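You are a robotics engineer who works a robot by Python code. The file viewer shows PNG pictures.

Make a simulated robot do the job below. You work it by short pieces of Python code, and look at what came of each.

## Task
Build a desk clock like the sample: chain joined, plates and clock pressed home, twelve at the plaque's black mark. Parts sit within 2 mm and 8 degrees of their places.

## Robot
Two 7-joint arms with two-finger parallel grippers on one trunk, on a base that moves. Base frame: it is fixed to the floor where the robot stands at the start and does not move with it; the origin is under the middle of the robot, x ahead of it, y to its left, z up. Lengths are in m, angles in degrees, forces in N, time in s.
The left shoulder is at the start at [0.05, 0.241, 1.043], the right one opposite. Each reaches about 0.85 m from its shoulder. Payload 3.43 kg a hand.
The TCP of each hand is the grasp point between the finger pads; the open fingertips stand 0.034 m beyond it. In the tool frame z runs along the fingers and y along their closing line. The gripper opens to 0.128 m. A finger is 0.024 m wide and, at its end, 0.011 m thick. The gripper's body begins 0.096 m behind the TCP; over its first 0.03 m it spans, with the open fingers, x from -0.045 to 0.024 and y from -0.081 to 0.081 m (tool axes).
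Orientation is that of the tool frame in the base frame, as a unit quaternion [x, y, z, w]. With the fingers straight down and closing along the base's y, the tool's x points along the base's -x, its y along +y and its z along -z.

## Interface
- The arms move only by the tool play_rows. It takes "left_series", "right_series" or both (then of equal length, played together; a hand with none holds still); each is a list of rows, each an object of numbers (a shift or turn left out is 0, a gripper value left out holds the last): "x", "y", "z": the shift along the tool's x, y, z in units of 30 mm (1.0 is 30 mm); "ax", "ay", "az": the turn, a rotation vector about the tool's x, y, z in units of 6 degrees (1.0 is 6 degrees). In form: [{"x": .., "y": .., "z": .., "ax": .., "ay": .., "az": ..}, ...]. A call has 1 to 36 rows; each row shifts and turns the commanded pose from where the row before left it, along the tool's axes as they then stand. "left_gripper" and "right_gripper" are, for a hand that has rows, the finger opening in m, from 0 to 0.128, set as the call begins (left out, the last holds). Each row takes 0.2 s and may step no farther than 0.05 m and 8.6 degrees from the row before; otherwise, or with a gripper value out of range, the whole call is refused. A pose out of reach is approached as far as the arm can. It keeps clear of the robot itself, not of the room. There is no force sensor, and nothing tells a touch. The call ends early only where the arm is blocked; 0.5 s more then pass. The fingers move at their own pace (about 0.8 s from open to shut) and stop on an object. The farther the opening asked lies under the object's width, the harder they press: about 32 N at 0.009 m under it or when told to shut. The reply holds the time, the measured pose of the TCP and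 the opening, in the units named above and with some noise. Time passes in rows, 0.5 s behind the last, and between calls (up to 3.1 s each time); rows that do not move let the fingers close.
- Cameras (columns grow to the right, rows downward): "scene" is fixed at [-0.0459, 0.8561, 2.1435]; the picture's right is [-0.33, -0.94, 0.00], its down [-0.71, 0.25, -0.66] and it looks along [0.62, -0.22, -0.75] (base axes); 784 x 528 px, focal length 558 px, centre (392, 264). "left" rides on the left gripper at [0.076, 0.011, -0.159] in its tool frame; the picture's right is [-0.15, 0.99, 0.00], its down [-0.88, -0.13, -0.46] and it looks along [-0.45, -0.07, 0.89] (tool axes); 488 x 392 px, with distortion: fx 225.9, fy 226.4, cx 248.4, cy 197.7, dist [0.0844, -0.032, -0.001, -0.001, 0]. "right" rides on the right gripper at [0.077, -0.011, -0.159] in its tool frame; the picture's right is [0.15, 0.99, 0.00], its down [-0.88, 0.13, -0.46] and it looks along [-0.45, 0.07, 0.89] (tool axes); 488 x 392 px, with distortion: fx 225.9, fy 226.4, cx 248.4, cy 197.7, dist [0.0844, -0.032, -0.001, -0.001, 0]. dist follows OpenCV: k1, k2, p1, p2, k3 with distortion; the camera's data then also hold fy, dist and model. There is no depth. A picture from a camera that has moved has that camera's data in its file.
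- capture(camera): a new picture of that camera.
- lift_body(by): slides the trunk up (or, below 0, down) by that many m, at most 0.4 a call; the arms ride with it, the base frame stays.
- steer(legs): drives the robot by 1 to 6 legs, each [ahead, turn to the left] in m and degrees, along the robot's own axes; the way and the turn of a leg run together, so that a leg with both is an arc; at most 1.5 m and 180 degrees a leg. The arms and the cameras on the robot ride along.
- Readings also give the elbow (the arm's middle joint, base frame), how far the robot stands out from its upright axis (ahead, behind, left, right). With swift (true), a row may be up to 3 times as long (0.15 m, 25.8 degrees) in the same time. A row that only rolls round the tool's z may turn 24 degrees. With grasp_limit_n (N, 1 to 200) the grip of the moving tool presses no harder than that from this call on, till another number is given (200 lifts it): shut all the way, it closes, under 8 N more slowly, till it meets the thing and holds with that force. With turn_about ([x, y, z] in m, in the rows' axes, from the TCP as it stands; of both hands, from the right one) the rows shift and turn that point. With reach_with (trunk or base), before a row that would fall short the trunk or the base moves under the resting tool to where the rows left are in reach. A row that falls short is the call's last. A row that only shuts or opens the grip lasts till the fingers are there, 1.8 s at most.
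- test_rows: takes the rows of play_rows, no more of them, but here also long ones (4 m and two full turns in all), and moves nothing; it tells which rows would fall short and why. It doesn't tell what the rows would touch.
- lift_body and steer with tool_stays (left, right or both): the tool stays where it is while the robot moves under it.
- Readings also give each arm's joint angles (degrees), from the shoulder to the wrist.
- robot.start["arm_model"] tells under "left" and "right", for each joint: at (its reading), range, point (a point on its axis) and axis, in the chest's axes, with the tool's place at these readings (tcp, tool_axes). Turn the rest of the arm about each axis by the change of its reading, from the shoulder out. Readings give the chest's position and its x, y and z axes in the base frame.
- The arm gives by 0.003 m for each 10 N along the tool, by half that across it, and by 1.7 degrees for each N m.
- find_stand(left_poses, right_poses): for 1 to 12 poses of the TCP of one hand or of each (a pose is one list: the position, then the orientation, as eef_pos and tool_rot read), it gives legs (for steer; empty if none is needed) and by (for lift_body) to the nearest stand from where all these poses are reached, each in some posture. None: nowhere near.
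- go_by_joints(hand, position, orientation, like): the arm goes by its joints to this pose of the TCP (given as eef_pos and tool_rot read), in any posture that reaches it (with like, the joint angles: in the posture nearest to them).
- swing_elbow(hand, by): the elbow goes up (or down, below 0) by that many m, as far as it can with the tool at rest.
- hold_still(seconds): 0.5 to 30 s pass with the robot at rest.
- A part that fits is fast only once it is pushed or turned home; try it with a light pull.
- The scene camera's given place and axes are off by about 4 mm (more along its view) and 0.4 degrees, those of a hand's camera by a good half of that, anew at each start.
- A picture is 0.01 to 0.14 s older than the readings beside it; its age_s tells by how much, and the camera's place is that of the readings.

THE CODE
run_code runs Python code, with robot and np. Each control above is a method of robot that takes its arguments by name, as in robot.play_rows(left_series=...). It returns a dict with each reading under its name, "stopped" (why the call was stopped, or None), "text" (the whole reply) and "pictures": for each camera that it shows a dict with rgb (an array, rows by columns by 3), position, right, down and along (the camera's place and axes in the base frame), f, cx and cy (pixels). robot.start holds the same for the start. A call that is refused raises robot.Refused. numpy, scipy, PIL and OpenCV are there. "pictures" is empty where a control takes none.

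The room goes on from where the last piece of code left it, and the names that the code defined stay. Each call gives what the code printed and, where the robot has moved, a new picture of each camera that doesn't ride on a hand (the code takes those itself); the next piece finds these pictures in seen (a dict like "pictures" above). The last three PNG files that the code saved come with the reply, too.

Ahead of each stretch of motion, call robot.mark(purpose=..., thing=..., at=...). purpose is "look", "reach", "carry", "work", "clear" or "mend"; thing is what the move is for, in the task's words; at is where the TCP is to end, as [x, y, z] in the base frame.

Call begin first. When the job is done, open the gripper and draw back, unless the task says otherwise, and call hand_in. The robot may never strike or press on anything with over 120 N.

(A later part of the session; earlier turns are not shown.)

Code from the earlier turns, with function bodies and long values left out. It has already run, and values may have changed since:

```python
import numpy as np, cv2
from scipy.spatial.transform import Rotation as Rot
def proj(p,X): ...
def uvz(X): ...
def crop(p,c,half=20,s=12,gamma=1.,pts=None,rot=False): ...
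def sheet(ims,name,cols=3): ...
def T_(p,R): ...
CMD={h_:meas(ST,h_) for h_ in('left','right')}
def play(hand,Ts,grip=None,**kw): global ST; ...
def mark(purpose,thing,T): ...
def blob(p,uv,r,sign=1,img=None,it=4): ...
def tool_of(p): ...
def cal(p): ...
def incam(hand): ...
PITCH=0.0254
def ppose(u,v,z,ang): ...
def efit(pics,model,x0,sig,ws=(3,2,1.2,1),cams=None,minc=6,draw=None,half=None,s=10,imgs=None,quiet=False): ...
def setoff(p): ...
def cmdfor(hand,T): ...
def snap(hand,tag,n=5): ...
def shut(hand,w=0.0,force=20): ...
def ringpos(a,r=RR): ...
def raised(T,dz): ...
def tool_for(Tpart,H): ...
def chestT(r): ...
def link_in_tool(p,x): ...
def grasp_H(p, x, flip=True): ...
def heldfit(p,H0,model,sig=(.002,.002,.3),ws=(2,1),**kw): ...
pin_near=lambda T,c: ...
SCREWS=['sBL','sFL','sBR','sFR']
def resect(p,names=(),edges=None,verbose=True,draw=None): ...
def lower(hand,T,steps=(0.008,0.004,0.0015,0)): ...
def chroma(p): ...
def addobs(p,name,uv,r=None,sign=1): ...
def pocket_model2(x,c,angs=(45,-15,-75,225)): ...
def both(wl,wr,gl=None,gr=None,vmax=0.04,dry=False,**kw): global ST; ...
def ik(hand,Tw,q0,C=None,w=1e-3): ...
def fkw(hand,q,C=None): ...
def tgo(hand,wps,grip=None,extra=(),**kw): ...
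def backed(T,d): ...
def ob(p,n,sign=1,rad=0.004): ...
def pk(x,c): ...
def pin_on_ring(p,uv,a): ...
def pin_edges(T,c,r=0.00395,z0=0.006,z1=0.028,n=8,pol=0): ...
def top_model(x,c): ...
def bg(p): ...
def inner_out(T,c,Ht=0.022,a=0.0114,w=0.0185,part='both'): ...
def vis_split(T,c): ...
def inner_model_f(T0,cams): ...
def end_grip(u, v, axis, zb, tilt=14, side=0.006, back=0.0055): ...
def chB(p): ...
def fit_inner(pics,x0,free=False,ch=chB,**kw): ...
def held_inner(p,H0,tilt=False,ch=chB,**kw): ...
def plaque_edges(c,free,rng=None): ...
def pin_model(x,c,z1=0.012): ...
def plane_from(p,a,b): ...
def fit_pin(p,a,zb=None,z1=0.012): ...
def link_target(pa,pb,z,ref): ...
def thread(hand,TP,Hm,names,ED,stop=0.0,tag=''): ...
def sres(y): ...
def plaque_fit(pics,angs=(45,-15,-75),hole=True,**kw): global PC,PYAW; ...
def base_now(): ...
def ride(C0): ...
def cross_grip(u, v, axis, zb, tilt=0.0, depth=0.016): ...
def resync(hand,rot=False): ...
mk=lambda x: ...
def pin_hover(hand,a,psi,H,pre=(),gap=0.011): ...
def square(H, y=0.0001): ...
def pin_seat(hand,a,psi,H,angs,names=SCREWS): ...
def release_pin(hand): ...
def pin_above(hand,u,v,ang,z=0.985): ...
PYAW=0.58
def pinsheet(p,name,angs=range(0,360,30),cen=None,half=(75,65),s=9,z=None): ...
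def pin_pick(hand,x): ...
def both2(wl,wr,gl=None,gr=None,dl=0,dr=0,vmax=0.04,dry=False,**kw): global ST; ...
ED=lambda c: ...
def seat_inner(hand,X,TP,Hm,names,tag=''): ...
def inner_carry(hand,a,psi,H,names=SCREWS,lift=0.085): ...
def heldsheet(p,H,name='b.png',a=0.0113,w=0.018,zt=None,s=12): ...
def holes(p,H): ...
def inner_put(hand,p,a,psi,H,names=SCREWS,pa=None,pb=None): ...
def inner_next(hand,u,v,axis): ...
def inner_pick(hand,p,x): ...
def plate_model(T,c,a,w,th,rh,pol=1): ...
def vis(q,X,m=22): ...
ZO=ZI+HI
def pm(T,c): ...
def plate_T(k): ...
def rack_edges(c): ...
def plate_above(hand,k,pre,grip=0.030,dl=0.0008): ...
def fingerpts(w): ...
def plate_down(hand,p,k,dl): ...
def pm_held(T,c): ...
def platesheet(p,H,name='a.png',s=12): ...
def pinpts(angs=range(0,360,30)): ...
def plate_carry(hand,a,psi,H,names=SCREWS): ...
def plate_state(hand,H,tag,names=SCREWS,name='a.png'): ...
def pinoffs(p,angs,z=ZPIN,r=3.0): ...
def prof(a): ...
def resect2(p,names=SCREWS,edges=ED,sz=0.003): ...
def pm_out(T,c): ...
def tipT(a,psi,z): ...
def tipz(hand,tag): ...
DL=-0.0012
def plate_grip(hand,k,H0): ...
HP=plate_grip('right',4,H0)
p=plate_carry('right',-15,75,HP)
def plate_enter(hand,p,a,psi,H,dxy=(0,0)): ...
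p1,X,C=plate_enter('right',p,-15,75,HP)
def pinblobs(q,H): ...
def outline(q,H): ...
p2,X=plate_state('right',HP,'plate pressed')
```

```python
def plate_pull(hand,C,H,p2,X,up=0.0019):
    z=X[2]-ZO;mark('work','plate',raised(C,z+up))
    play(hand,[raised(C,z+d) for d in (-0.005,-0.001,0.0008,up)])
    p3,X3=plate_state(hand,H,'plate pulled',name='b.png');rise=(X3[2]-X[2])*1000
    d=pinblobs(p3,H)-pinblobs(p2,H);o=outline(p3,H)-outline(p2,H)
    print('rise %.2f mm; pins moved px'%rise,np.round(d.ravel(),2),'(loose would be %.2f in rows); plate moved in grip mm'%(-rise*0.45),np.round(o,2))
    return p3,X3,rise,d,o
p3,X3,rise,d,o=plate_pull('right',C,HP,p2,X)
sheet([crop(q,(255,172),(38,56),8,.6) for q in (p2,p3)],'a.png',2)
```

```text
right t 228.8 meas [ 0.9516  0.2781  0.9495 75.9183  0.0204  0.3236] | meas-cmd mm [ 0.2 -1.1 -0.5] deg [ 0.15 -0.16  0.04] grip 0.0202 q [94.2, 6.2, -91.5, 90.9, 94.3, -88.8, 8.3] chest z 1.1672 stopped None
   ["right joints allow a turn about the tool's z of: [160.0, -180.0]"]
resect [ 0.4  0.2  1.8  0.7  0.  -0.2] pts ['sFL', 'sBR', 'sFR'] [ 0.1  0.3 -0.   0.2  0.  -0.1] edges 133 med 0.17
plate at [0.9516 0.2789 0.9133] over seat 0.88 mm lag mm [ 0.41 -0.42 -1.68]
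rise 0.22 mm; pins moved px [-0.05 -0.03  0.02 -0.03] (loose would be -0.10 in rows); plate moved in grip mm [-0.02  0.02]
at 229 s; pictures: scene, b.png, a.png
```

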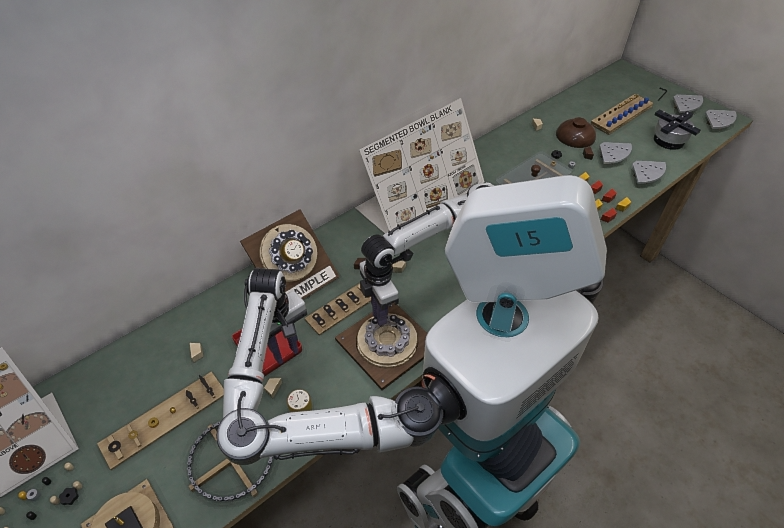

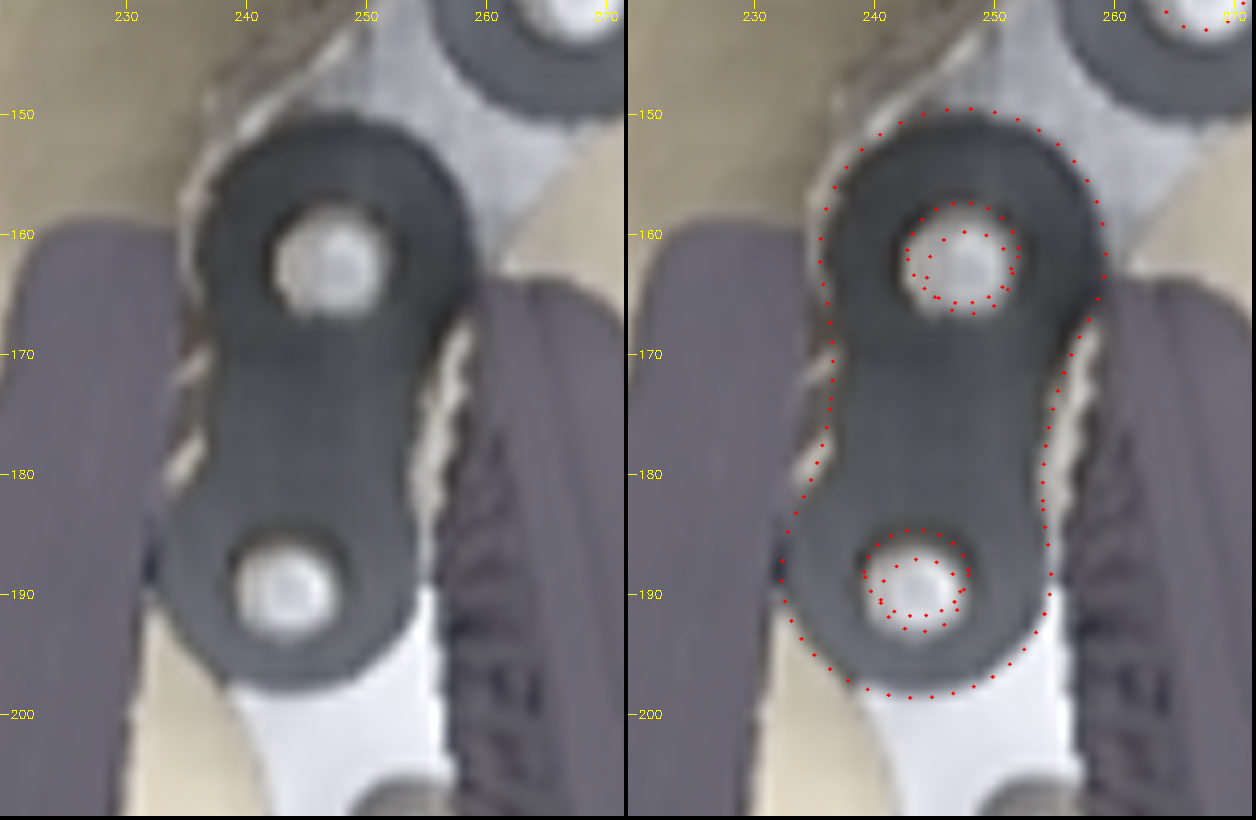

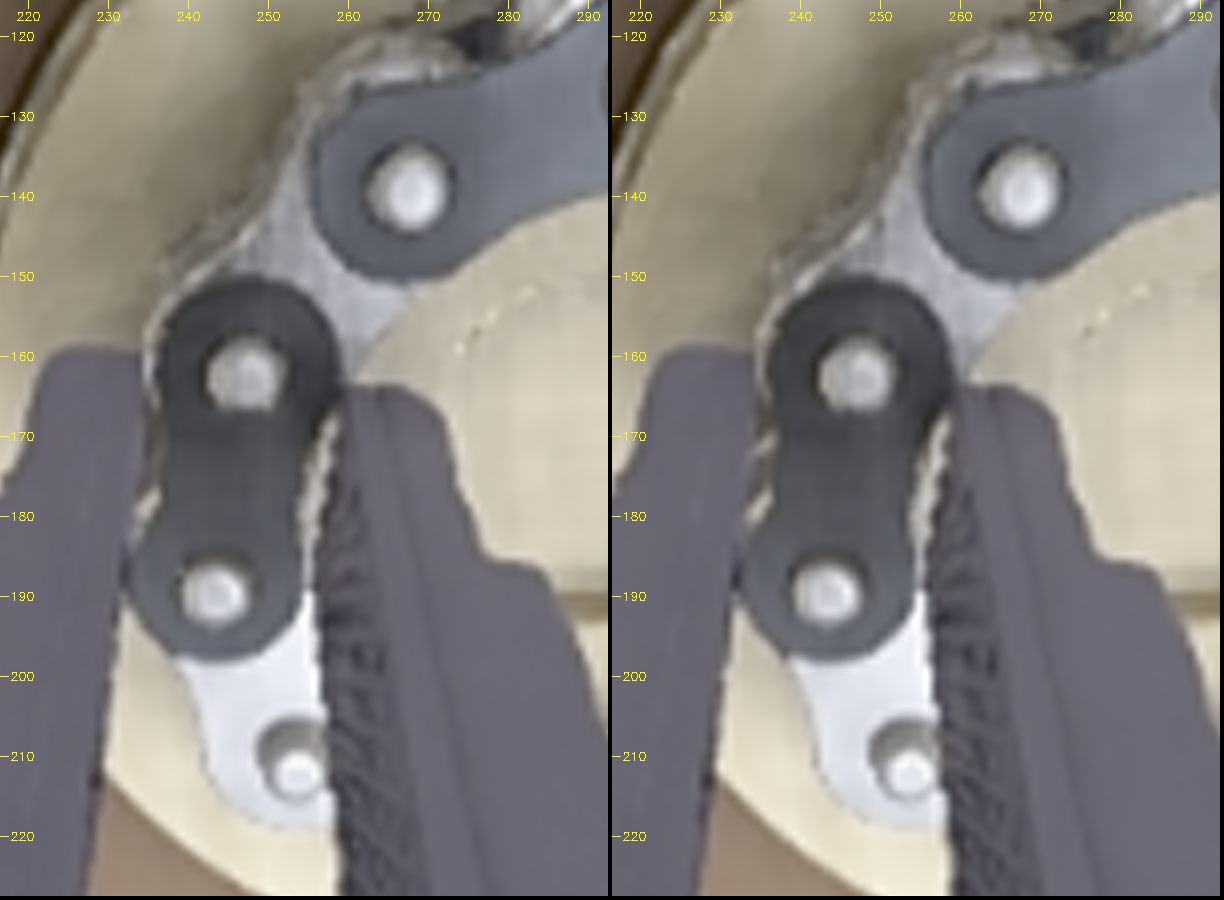

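```python
def pull_more(hand,H,p2,X,d):
    play(hand,[raised(CMD[hand],d)])
    p3,X3=plate_state(hand,H,'plate pulled',name='b.png');rise=(X3[2]-X[2])*1000
    dd=pinblobs(p3,H)-pinblobs(p2,H);o=outline(p3,H)-outline(p2,H)
    print('rise %.2f mm; pins moved px'%rise,np.round(dd.ravel(),2),'(loose would be %.2f in rows); plate moved in grip mm'%(-rise*0.45),np.round(o,2))
    return p3,X3,rise,dd,o
p3,X3,rise,d,o=pull_more('right',HP,p2,X,0.0014)
sheet([crop(q,(255,172),(38,56),8,.6) for q in (p2,p3)],'a.png',2)
```

```text
right t 229.3 meas [ 0.9514  0.2777  0.9503 75.9183  0.0204  0.3236] | meas-cmd mm [ 0.  -1.6 -1.1] deg [ 0.15 -0.16  0.04] grip 0.0202 q [94.3, 6.2, -91.3, 90.9, 94.5, -89.0, 8.3] chest z 1.1674 stopped None
   ["right joints allow a turn about the tool's z of: [160.0, -180.0]"]
resect [-0.3  0.7  0.   0.5 -0.2  0. ] pts ['sFL', 'sBR', 'sFR'] [-0.   0.4 -0.   0.1  0.  -0. ] edges 129 med 0.21
plate at [0.9515 0.2788 0.9151] over seat 2.69 mm lag mm [ 0.28 -0.55 -1.27]
rise 2.03 mm; pins moved px [-0.06 -0.03  0.03 -0.01] (loose would be -0.91 in rows); plate moved in grip mm [0.   0.02]
at 229 s; pictures: scene, b.png, a.png
```

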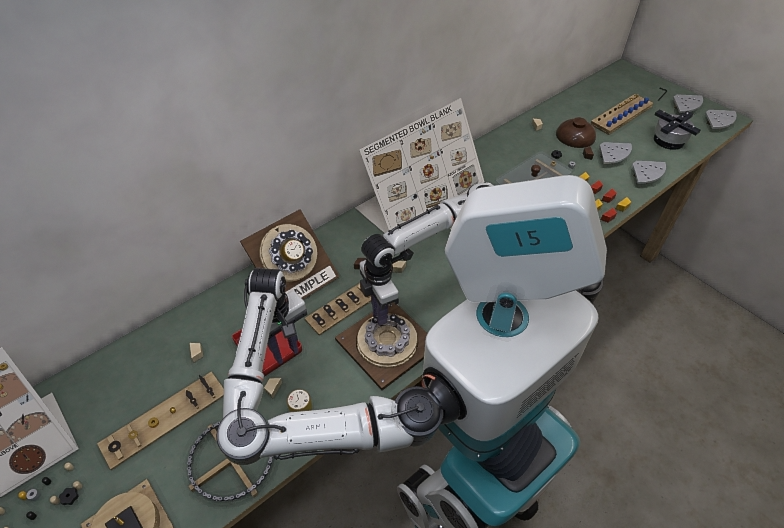

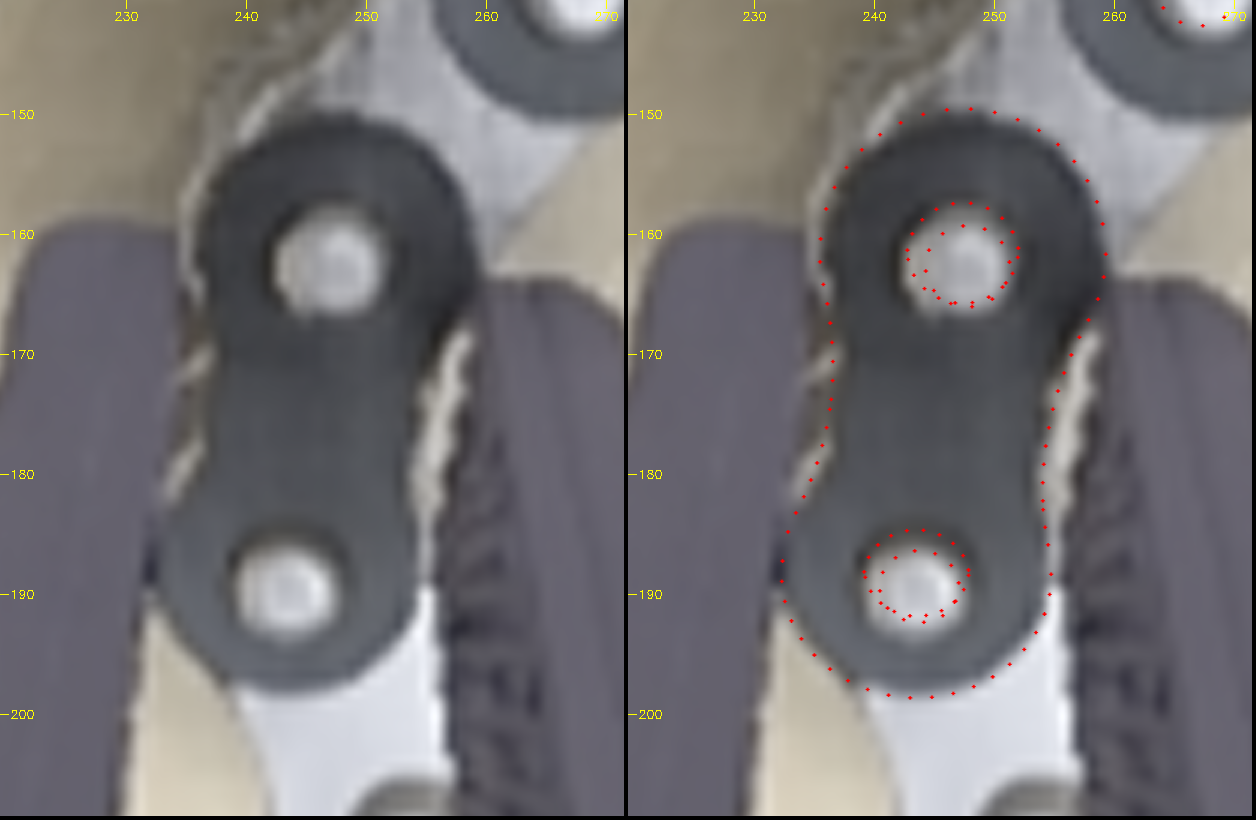

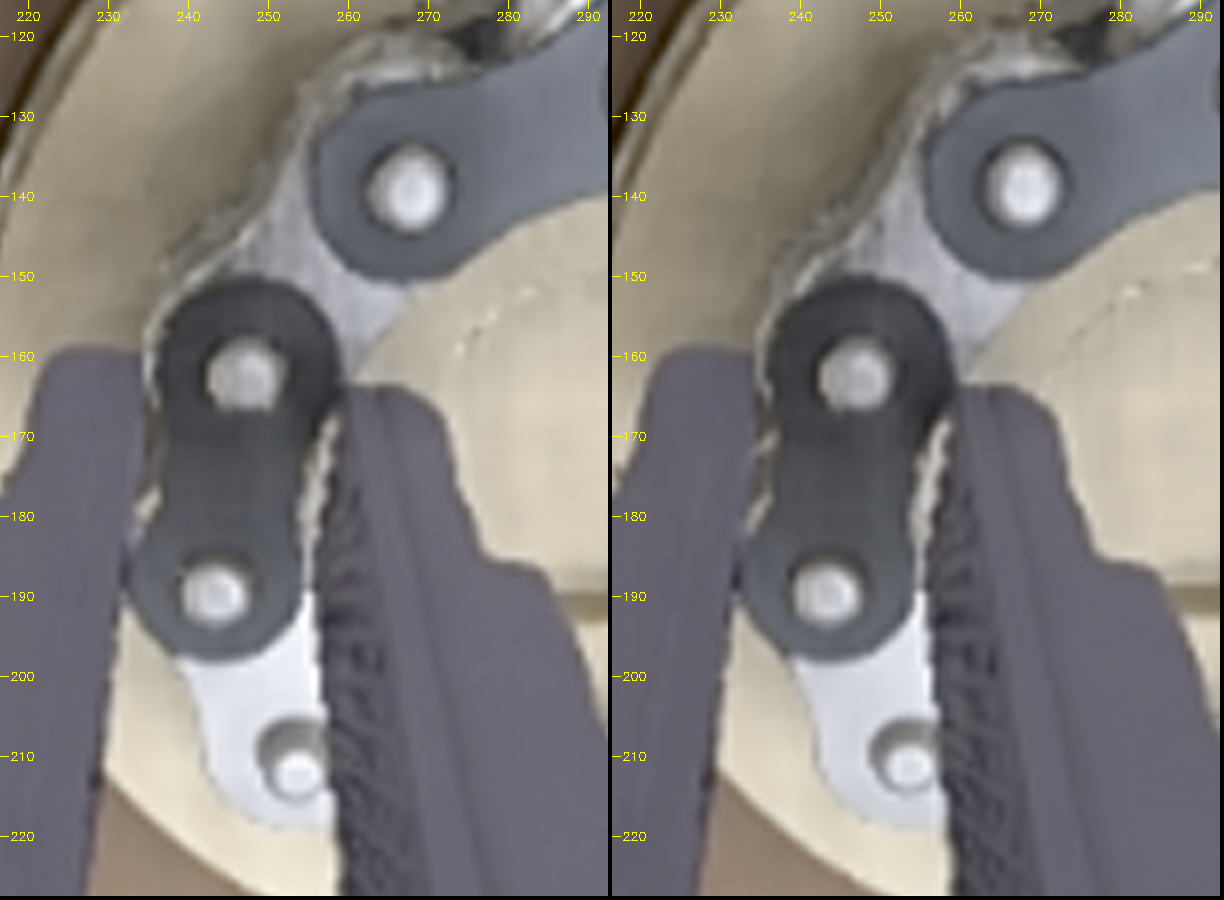

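```python
def plate_back(hand,C,H,X):
    z=X[2]-ZO;mark('work','plate',raised(C,z))
    play(hand,[raised(C,z+d) for d in (0.0012,-0.0011)])
    q,X4=plate_state(hand,H,'plate set back',name='b.png');print('back to within %.2f mm'%((X4[2]-X[2])*1000))
    assert X4[2]-X[2]<0.0007
    mark('clear','plate',raised(CMD[hand],0.04));shut(hand,0.030,30)
    q=snap(hand,'plate done',8);resect(q,SCREWS,ED);pinsheet(q,'c.png',half=(80,70),s=8);return q
q=plate_back('right',C,HP,X)
pR,x=plate_above('right',3,[raised(CMD['right'],0.035)],grip=None,dl=DL)
```

```text
right t 229.9 meas [ 0.9514  0.2785  0.9493 75.8324  0.0101  0.1617] | meas-cmd mm [-0.  -0.7  2.3] deg [ 0.06 -0.17 -0.12] grip 0.0202 q [94.1, 6.2, -91.5, 90.9, 94.2, -88.8, 8.3] chest z 1.1675 stopped None
   ["right joints allow a turn about the tool's z of: [160.0, -180.0]"]
resect [-0.   0.3  1.6  0.3 -0.   0.3] pts ['sFL', 'sBR', 'sFR'] [0.  0.4 0.1 0.  0.2 0. ] edges 131 med 0.15
plate at [0.9517 0.279  0.9132] over seat 0.78 mm lag mm [ 0.5  -0.39  1.22]
back to within 0.12 mm
right t 230.7 meas [ 0.9516  0.2778  0.9479 75.8324  0.0101  0.1617] | meas-cmd mm [ 0.2 -1.5  0.9] deg [ 0.06 -0.17 -0.12] grip 0.03 q [94.0, 6.2, -91.5, 91.0, 94.1, -88.7, 8.3] chest z 1.1674 stopped None
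   ["right joints allow a turn about the tool's z of: [160.0, -180.0]"]
resect [-1.   0.1  2.7  0.5 -0.2 -0.6] pts ['sBL', 'sFL', 'sBR', 'sFR'] [ 0.1  0.4  0.2  0.3 -0.   0.3  0.  -0.1] edges 126 med 0.17
15 every row is in reach
right t 233.9 meas [ 1.081   0.2707  0.9231  0.1294  0.2251 -0.0426] | meas-cmd mm [ 0.2 -0.5 -0.4] deg [ 0.27  0.23 -0.04] grip 0.03 q [92.1, -2.7, -95.9, 55.2, 95.1, -86.3, 57.0] chest z 1.1662 stopped None
   ["right joints allow a turn about the tool's z of: [110.0, -230.0]"]
resect [ 1.3  1.3 -0.3 -0.9  0.   1.2] pts ['sBL', 'sBR'] [-0.   0.  -0.3 -0.3] edges 393 med 0.14
fit [ 1.0808  0.2712 -0.216 ] sd [0.0001 0.     0.2037] n 111 med px 0.11
vs stored [ 0.03 -0.06 -0.07]
at 234 s; pictures: scene, c.png, a.png, b.png
```

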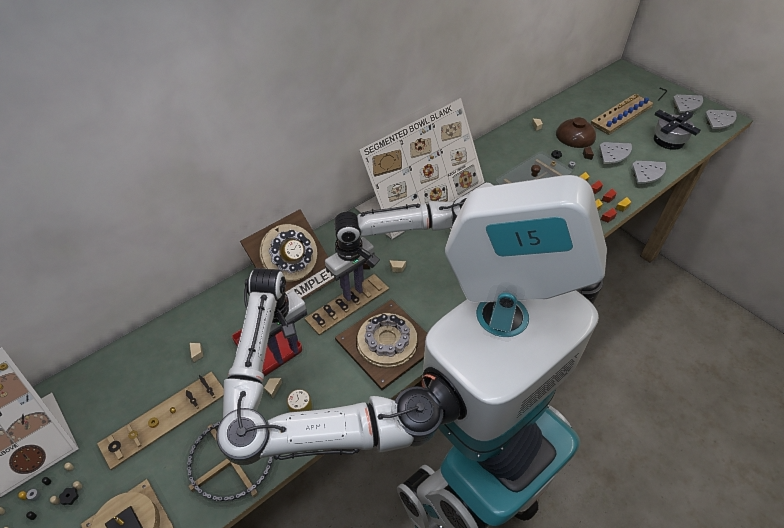

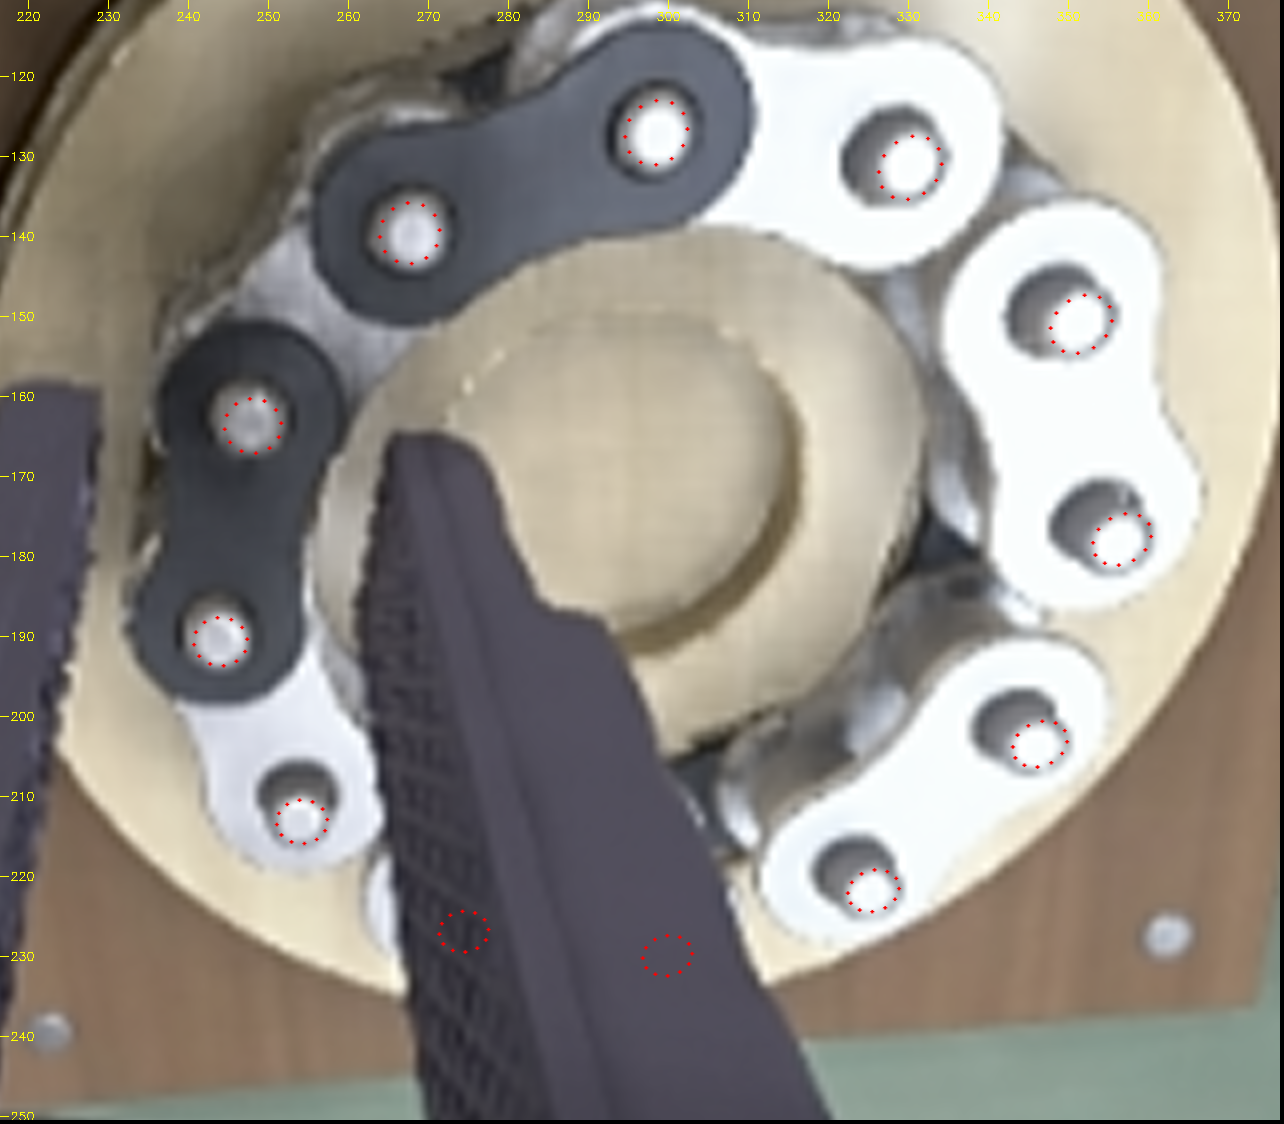

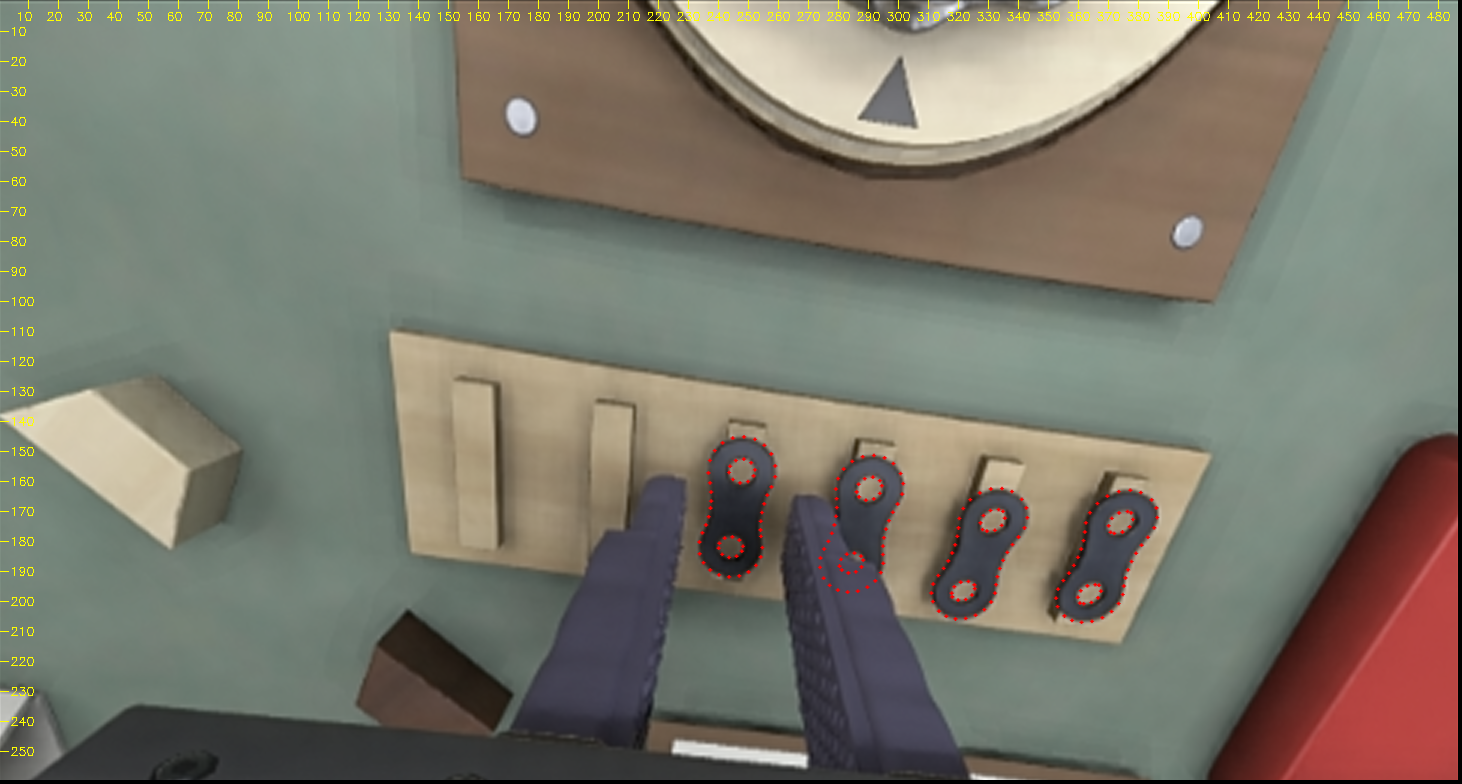

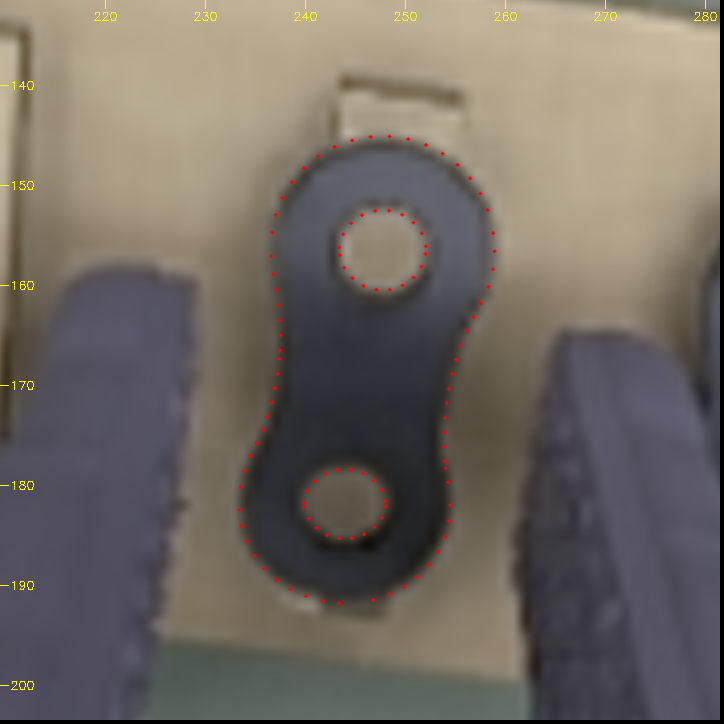

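```python
p,H0=plate_down('right',pR,3,-0.0010)
assert 0.0349<H0[2,3]<0.0358
HP=plate_grip('right',3,H0)
p=plate_carry('right',-135,-45,HP);print(outline(p,HP))
```

```text
off [-0.63 -0.36  0.23] [-0.   -0.11  0.2 ]
right t 235.0 meas [ 1.0803  0.2709  0.9089 -0.3212 -0.      0.    ] | meas-cmd mm [-1.1 -0.7 -0.2] deg [0.03 0.11 0.  ] grip 0.03 q [90.7, -3.0, -96.3, 54.7, 94.1, -85.2, 57.3] chest z 1.1662 stopped None
   ["right joints allow a turn about the tool's z of: [110.0, -220.0]"]
resect [ 0.4  0.8  0.9 -0.2 -0.   0.8] pts ['sBL', 'sBR'] [-0.1  0.1 -0.3 -0.2] edges 382 med 0.14
[[ 1.     -0.0057 -0.0012  0.0002]
 [-0.0057 -1.      0.      0.0003]
 [-0.0012 -0.     -1.      0.035 ]
 [ 0.      0.      0.      1.    ]] tips under the plate by -0.95 mm
right t 235.8 meas [ 1.0804  0.2708  0.9087 -0.3212 -0.0209 -0.1127] | meas-cmd mm [-1.  -0.8 -0.4] deg [ 0.03  0.09 -0.11] grip 0.0202 q [90.6, -3.0, -96.4, 54.6, 94.1, -85.2, 57.3] chest z 1.1662 stopped None
   ["right joints allow a turn about the tool's z of: [110.0, -220.0]"]
fit [-0.0001  0.      0.0005] sd [0.0001 0.0001 0.01  ] n 66 med px 0.11
[ 0.0001 -0.      0.035 ] 0.0202
13 every row is in reach
right t 238.6 meas [  0.8715   0.2567   0.9594 -44.2571  -0.2246  -0.0456] | meas-cmd mm [-0.9 -0.5  2.4] deg [ 0.16 -0.22 -0.05] grip 0.0202 q [100.8, 10.6, -94.6, 110.1, 99.2, -83.9, 142.5] chest z 1.1667 stopped None
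   ["right joints allow a turn about the tool's z of: [30.0, -310.0]"]
resect [-0.   1.8  1.9  0.6  0.3  0.2] pts ['sBL', 'sFL', 'sFR'] [0.2 0.3 0.3 0.3 0.3 0.6] edges 129 med 0.22
[-0.0178  0.0362]
at 239 s; pictures: scene, c.png, a.png, b.png
```

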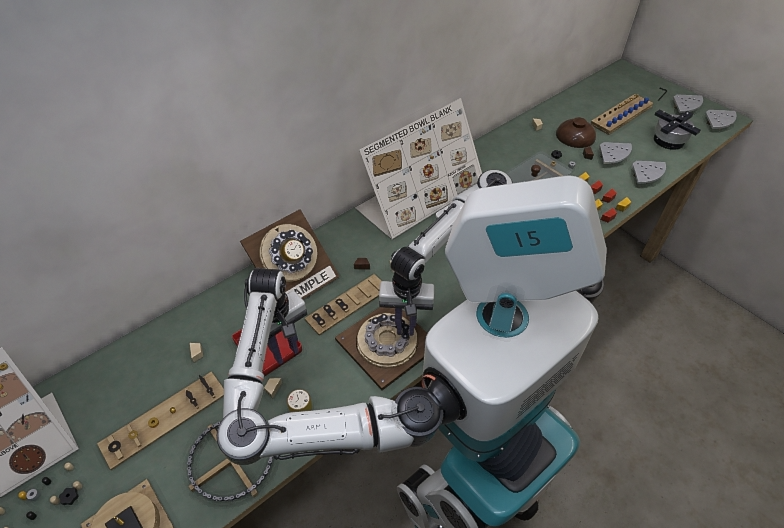

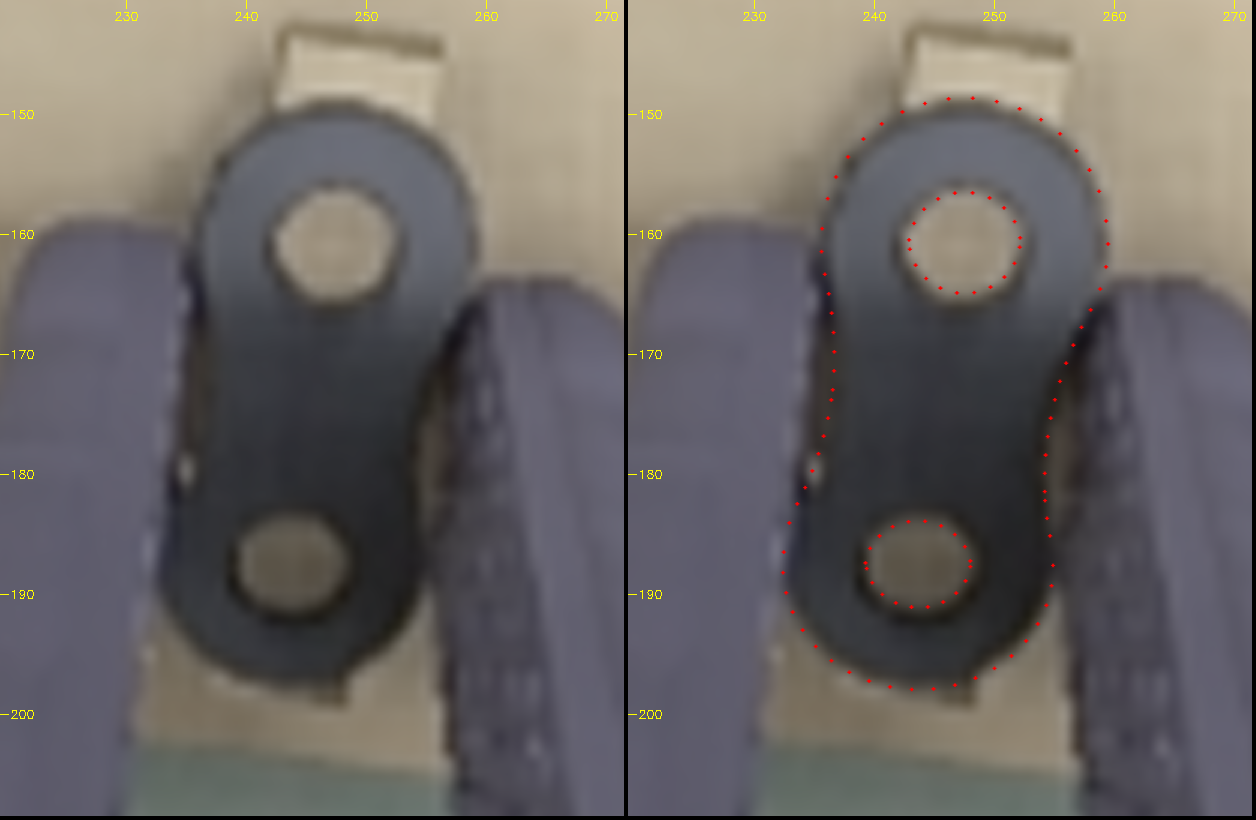

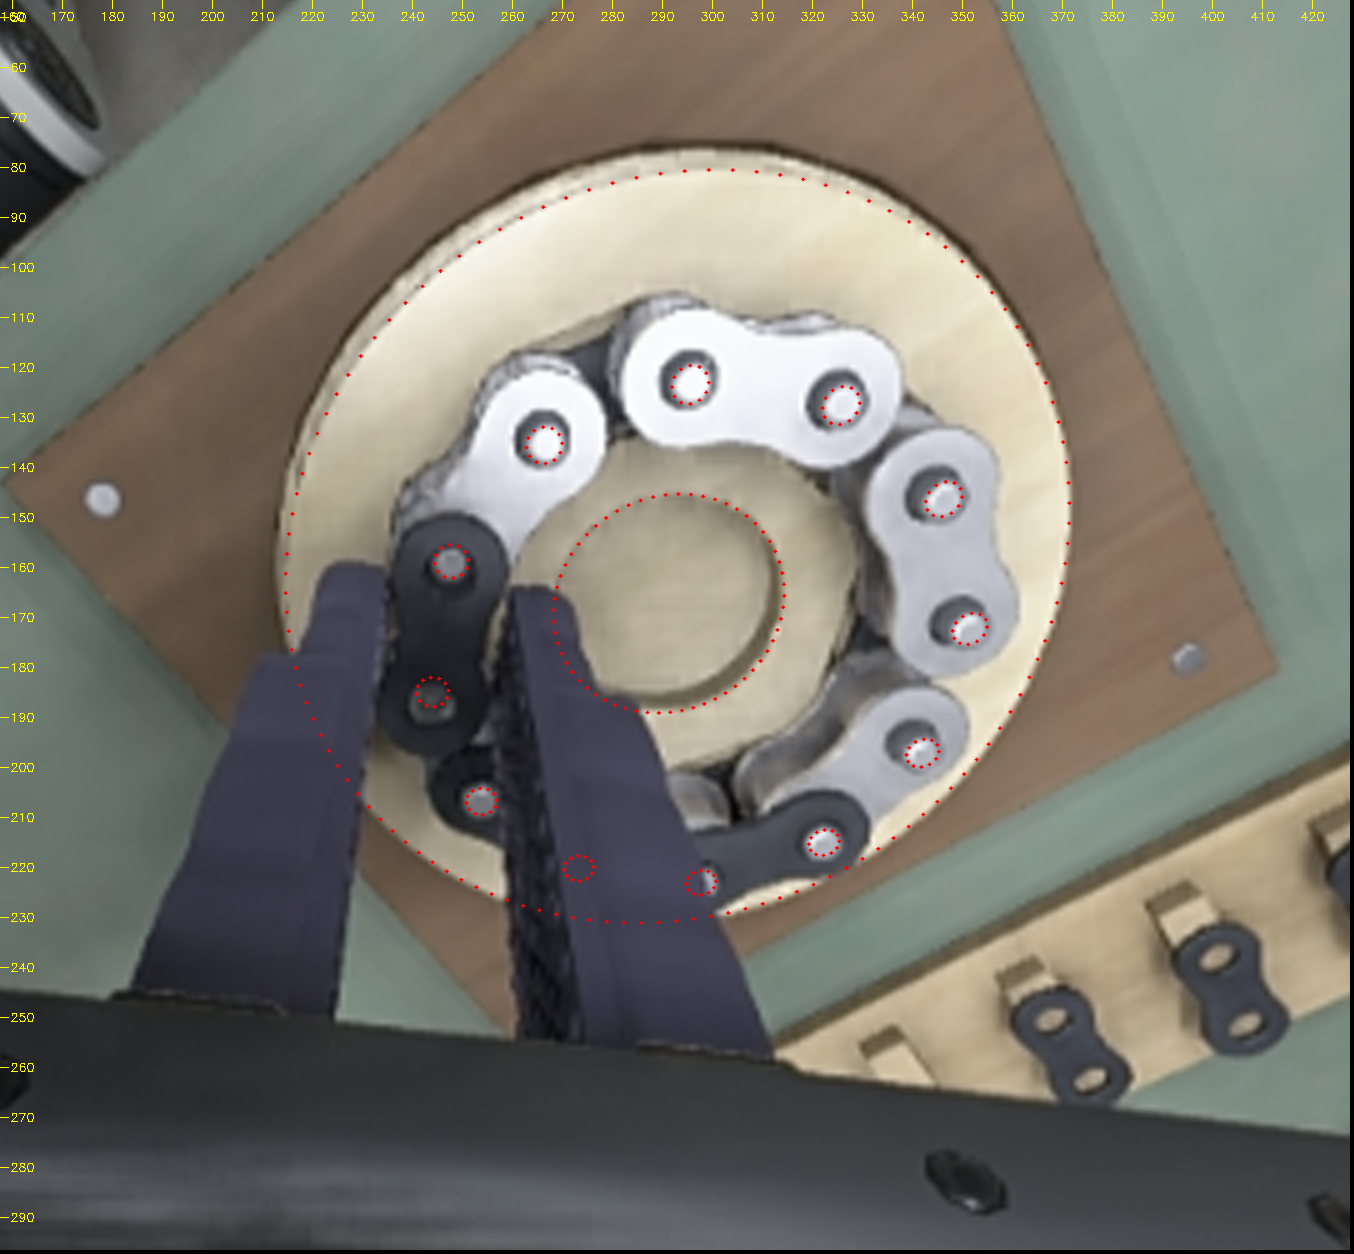

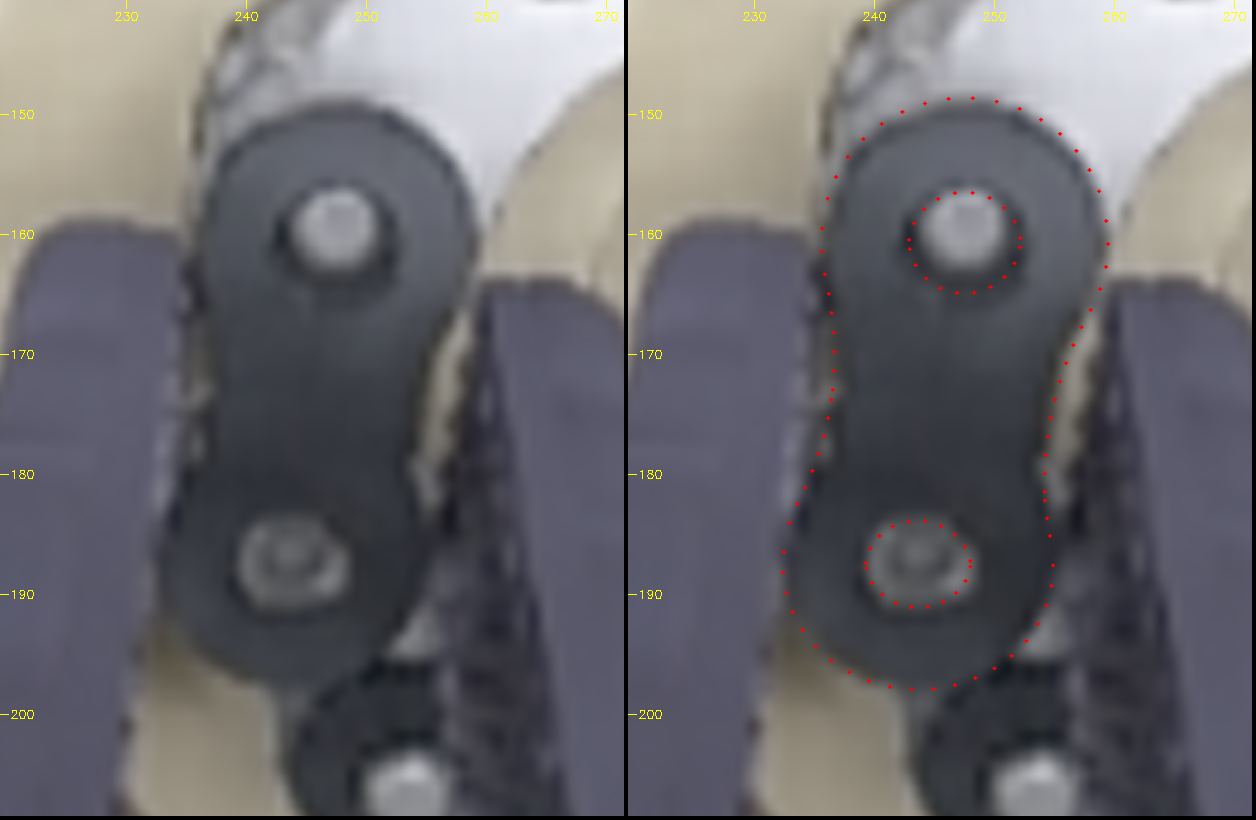

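```python
def plate_press(hand,C,H,depth=0.0095):
    mark('work','plate',raised(C,0.001))
    play(hand,[raised(C,d) for d in (0.001,-0.002,-0.006,-depth)])
    p2,X=plate_state(hand,H,'plate pressed');print('tips',uvz(tool_of(p2)[:3,3])[2]-0.034,'in grip',outline(p2,H));return p2,X
p1,X,C=plate_enter('right',p,-135,-45,HP)
if X[2]<ZO+0.0042:
    p2,X=plate_press('right',C,HP)
    if X[2]<ZO+0.0013: p3,X3,rise,d,o=plate_pull('right',C,HP,p2,X,0.0028)
```

```text
off [-0.47  0.01  1.42] [0.1  0.09 0.03]
right t 239.6 meas [  0.8727   0.256    0.9503 -44.2571   0.2246   0.0456] | meas-cmd mm [-0.1 -1.2  1.4] deg [0.2  0.09 0.06] grip 0.0202 q [100.1, 10.2, -95.5, 110.1, 97.9, -83.4, 142.8] chest z 1.1667 stopped None
   ["right joints allow a turn about the tool's z of: [30.0, -310.0]"]
resect [ 1.4  1.9  2.6  0.3 -0.   0.1] pts ['sBL', 'sFL', 'sFR'] [0.1 0.5 0.2 0.4 0.3 0.6] edges 129 med 0.21
plate at [0.8728 0.2572 0.9146] over seat 2.17 mm lag mm [ 0.47  0.11 -0.83]
off target mm [ 0.53 -0.07]
right t 240.6 meas [  0.8725   0.2571   0.9477 -44.2575   0.3141   0.1807] | meas-cmd mm [-0.3 -0.1 11.3] deg [0.2  0.18 0.19] grip 0.0202 q [99.7, 10.2, -95.7, 110.0, 97.5, -83.3, 142.7] chest z 1.1676 stopped None
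   ["right joints allow a turn about the tool's z of: [30.0, -310.0]"]
resect [0.7 1.5 0.2 0.4 0.1 0. ] pts ['sBL', 'sFL', 'sFR'] [0.1 0.4 0.1 0.3 0.3 0.6] edges 128 med 0.25
plate at [0.8727 0.2572 0.9131] over seat 0.70 mm lag mm [ 0.35 -0.01 10.2 ]
tips 0.9140518015881636 in grip [-0.0568 -0.0627]
right t 241.8 meas [  0.8727   0.2564   0.95   -44.2572   0.3369   0.0684] | meas-cmd mm [-0.1 -0.8  0.6] deg [0.2  0.2  0.08] grip 0.0202 q [100.0, 10.3, -95.3, 110.2, 97.8, -83.6, 142.8] chest z 1.1662 stopped None
   ["right joints allow a turn about the tool's z of: [30.0, -310.0]"]
resect [ 1.6  0.7 -0.1  0.3  0.   0.2] pts ['sBL', 'sFL', 'sFR'] [0.1 0.5 0.3 0.2 0.2 0.7] edges 129 med 0.18
plate at [0.8725 0.2572 0.915 ] over seat 2.56 mm lag mm [ 0.14  0.03 -0.94]
rise 1.86 mm; pins moved px [ 0.15 -0.6   0.24 -0.86] (loose would be -0.83 in rows); plate moved in grip mm [0.05 0.01]
at 242 s; pictures: scene, a.png, b.png
```

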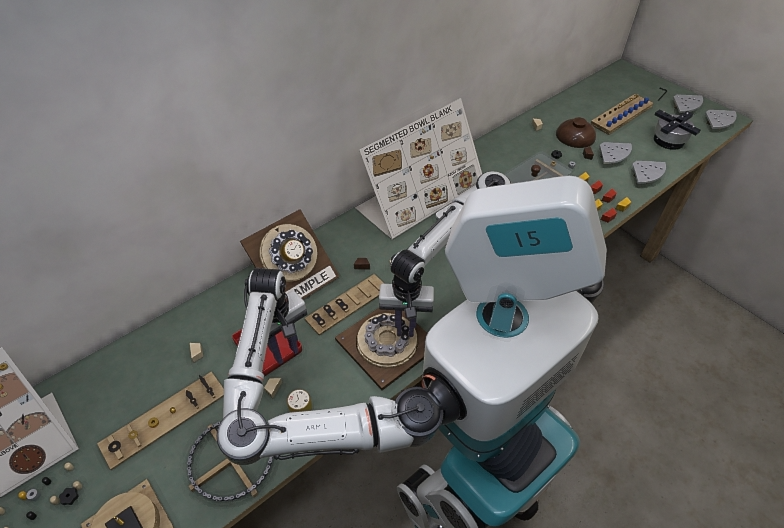

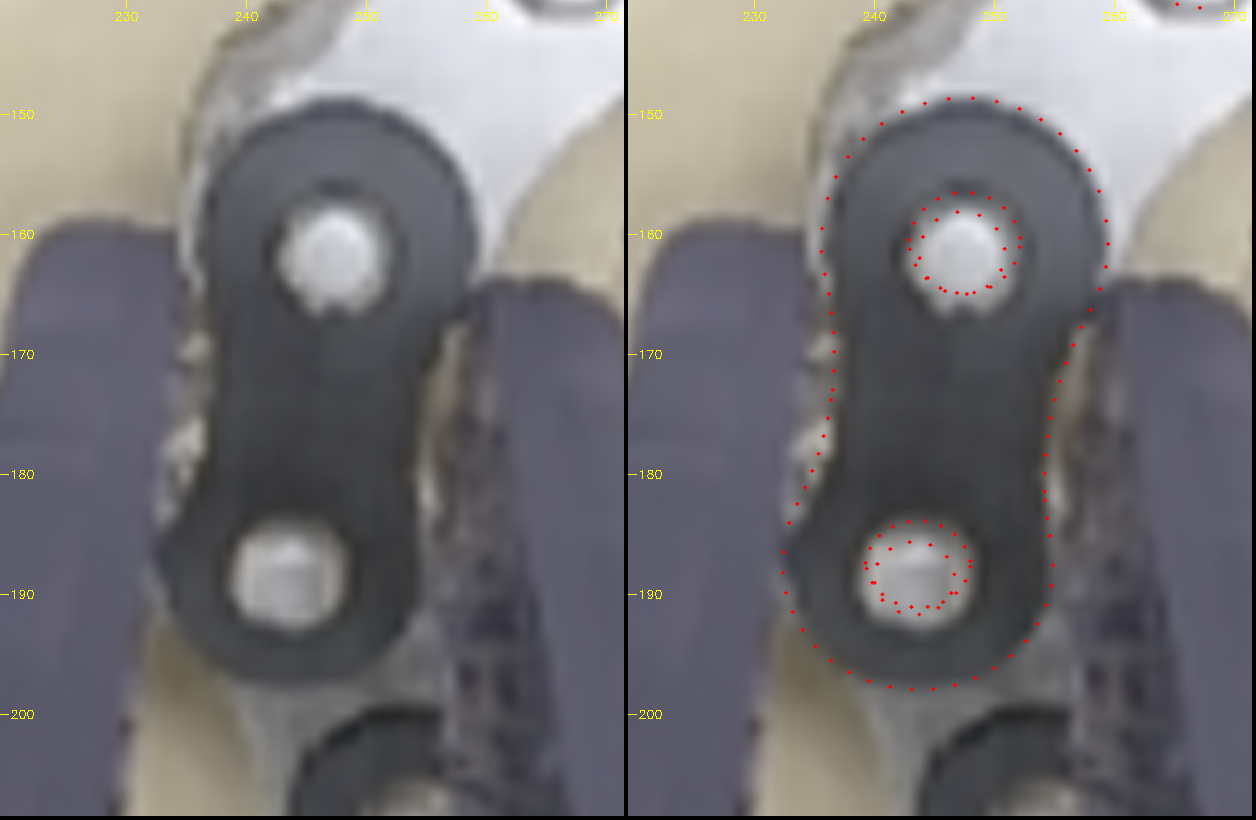

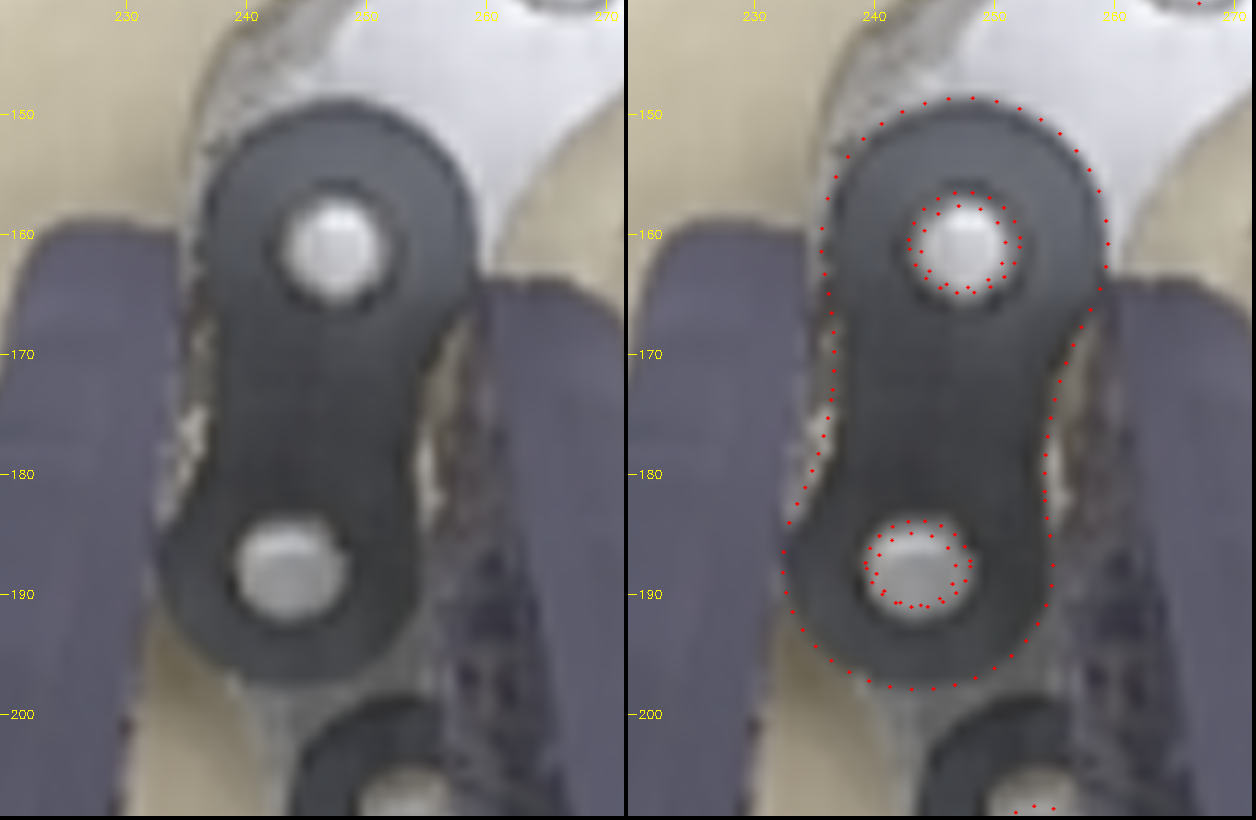

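```python
mark('mend','plate',raised(C,0.0015))
play('right',[raised(C,d) for d in (0.006,0.0095,0.0095,0.0078,0.006,0.004,0.0022)])
p4,X4=plate_state('right',HP,'plate re-entered');print('tips',uvz(tool_of(p4)[:3,3])[2]-0.034)
```

```text
right t 243.6 meas [  0.8724   0.2568   0.9497 -44.2572   0.3369   0.0684] | meas-cmd mm [-0.4 -0.3  1.6] deg [0.2  0.2  0.08] grip 0.0202 q [100.4, 10.2, -96.0, 110.2, 97.9, -82.8, 142.8] chest z 1.1677 stopped None
   ["right joints allow a turn about the tool's z of: [30.0, -310.0]"]
resect [1.2 1.2 1.3 0.8 0.1 0.2] pts ['sBL', 'sFL', 'sFR'] [0.  0.4 0.3 0.3 0.2 0.6] edges 128 med 0.21
plate at [0.8727 0.257  0.9138] over seat 1.42 mm lag mm [ 0.3  -0.09 -0.78]
tips 0.9147757857850344
at 244 s; pictures: scene, a.png
```

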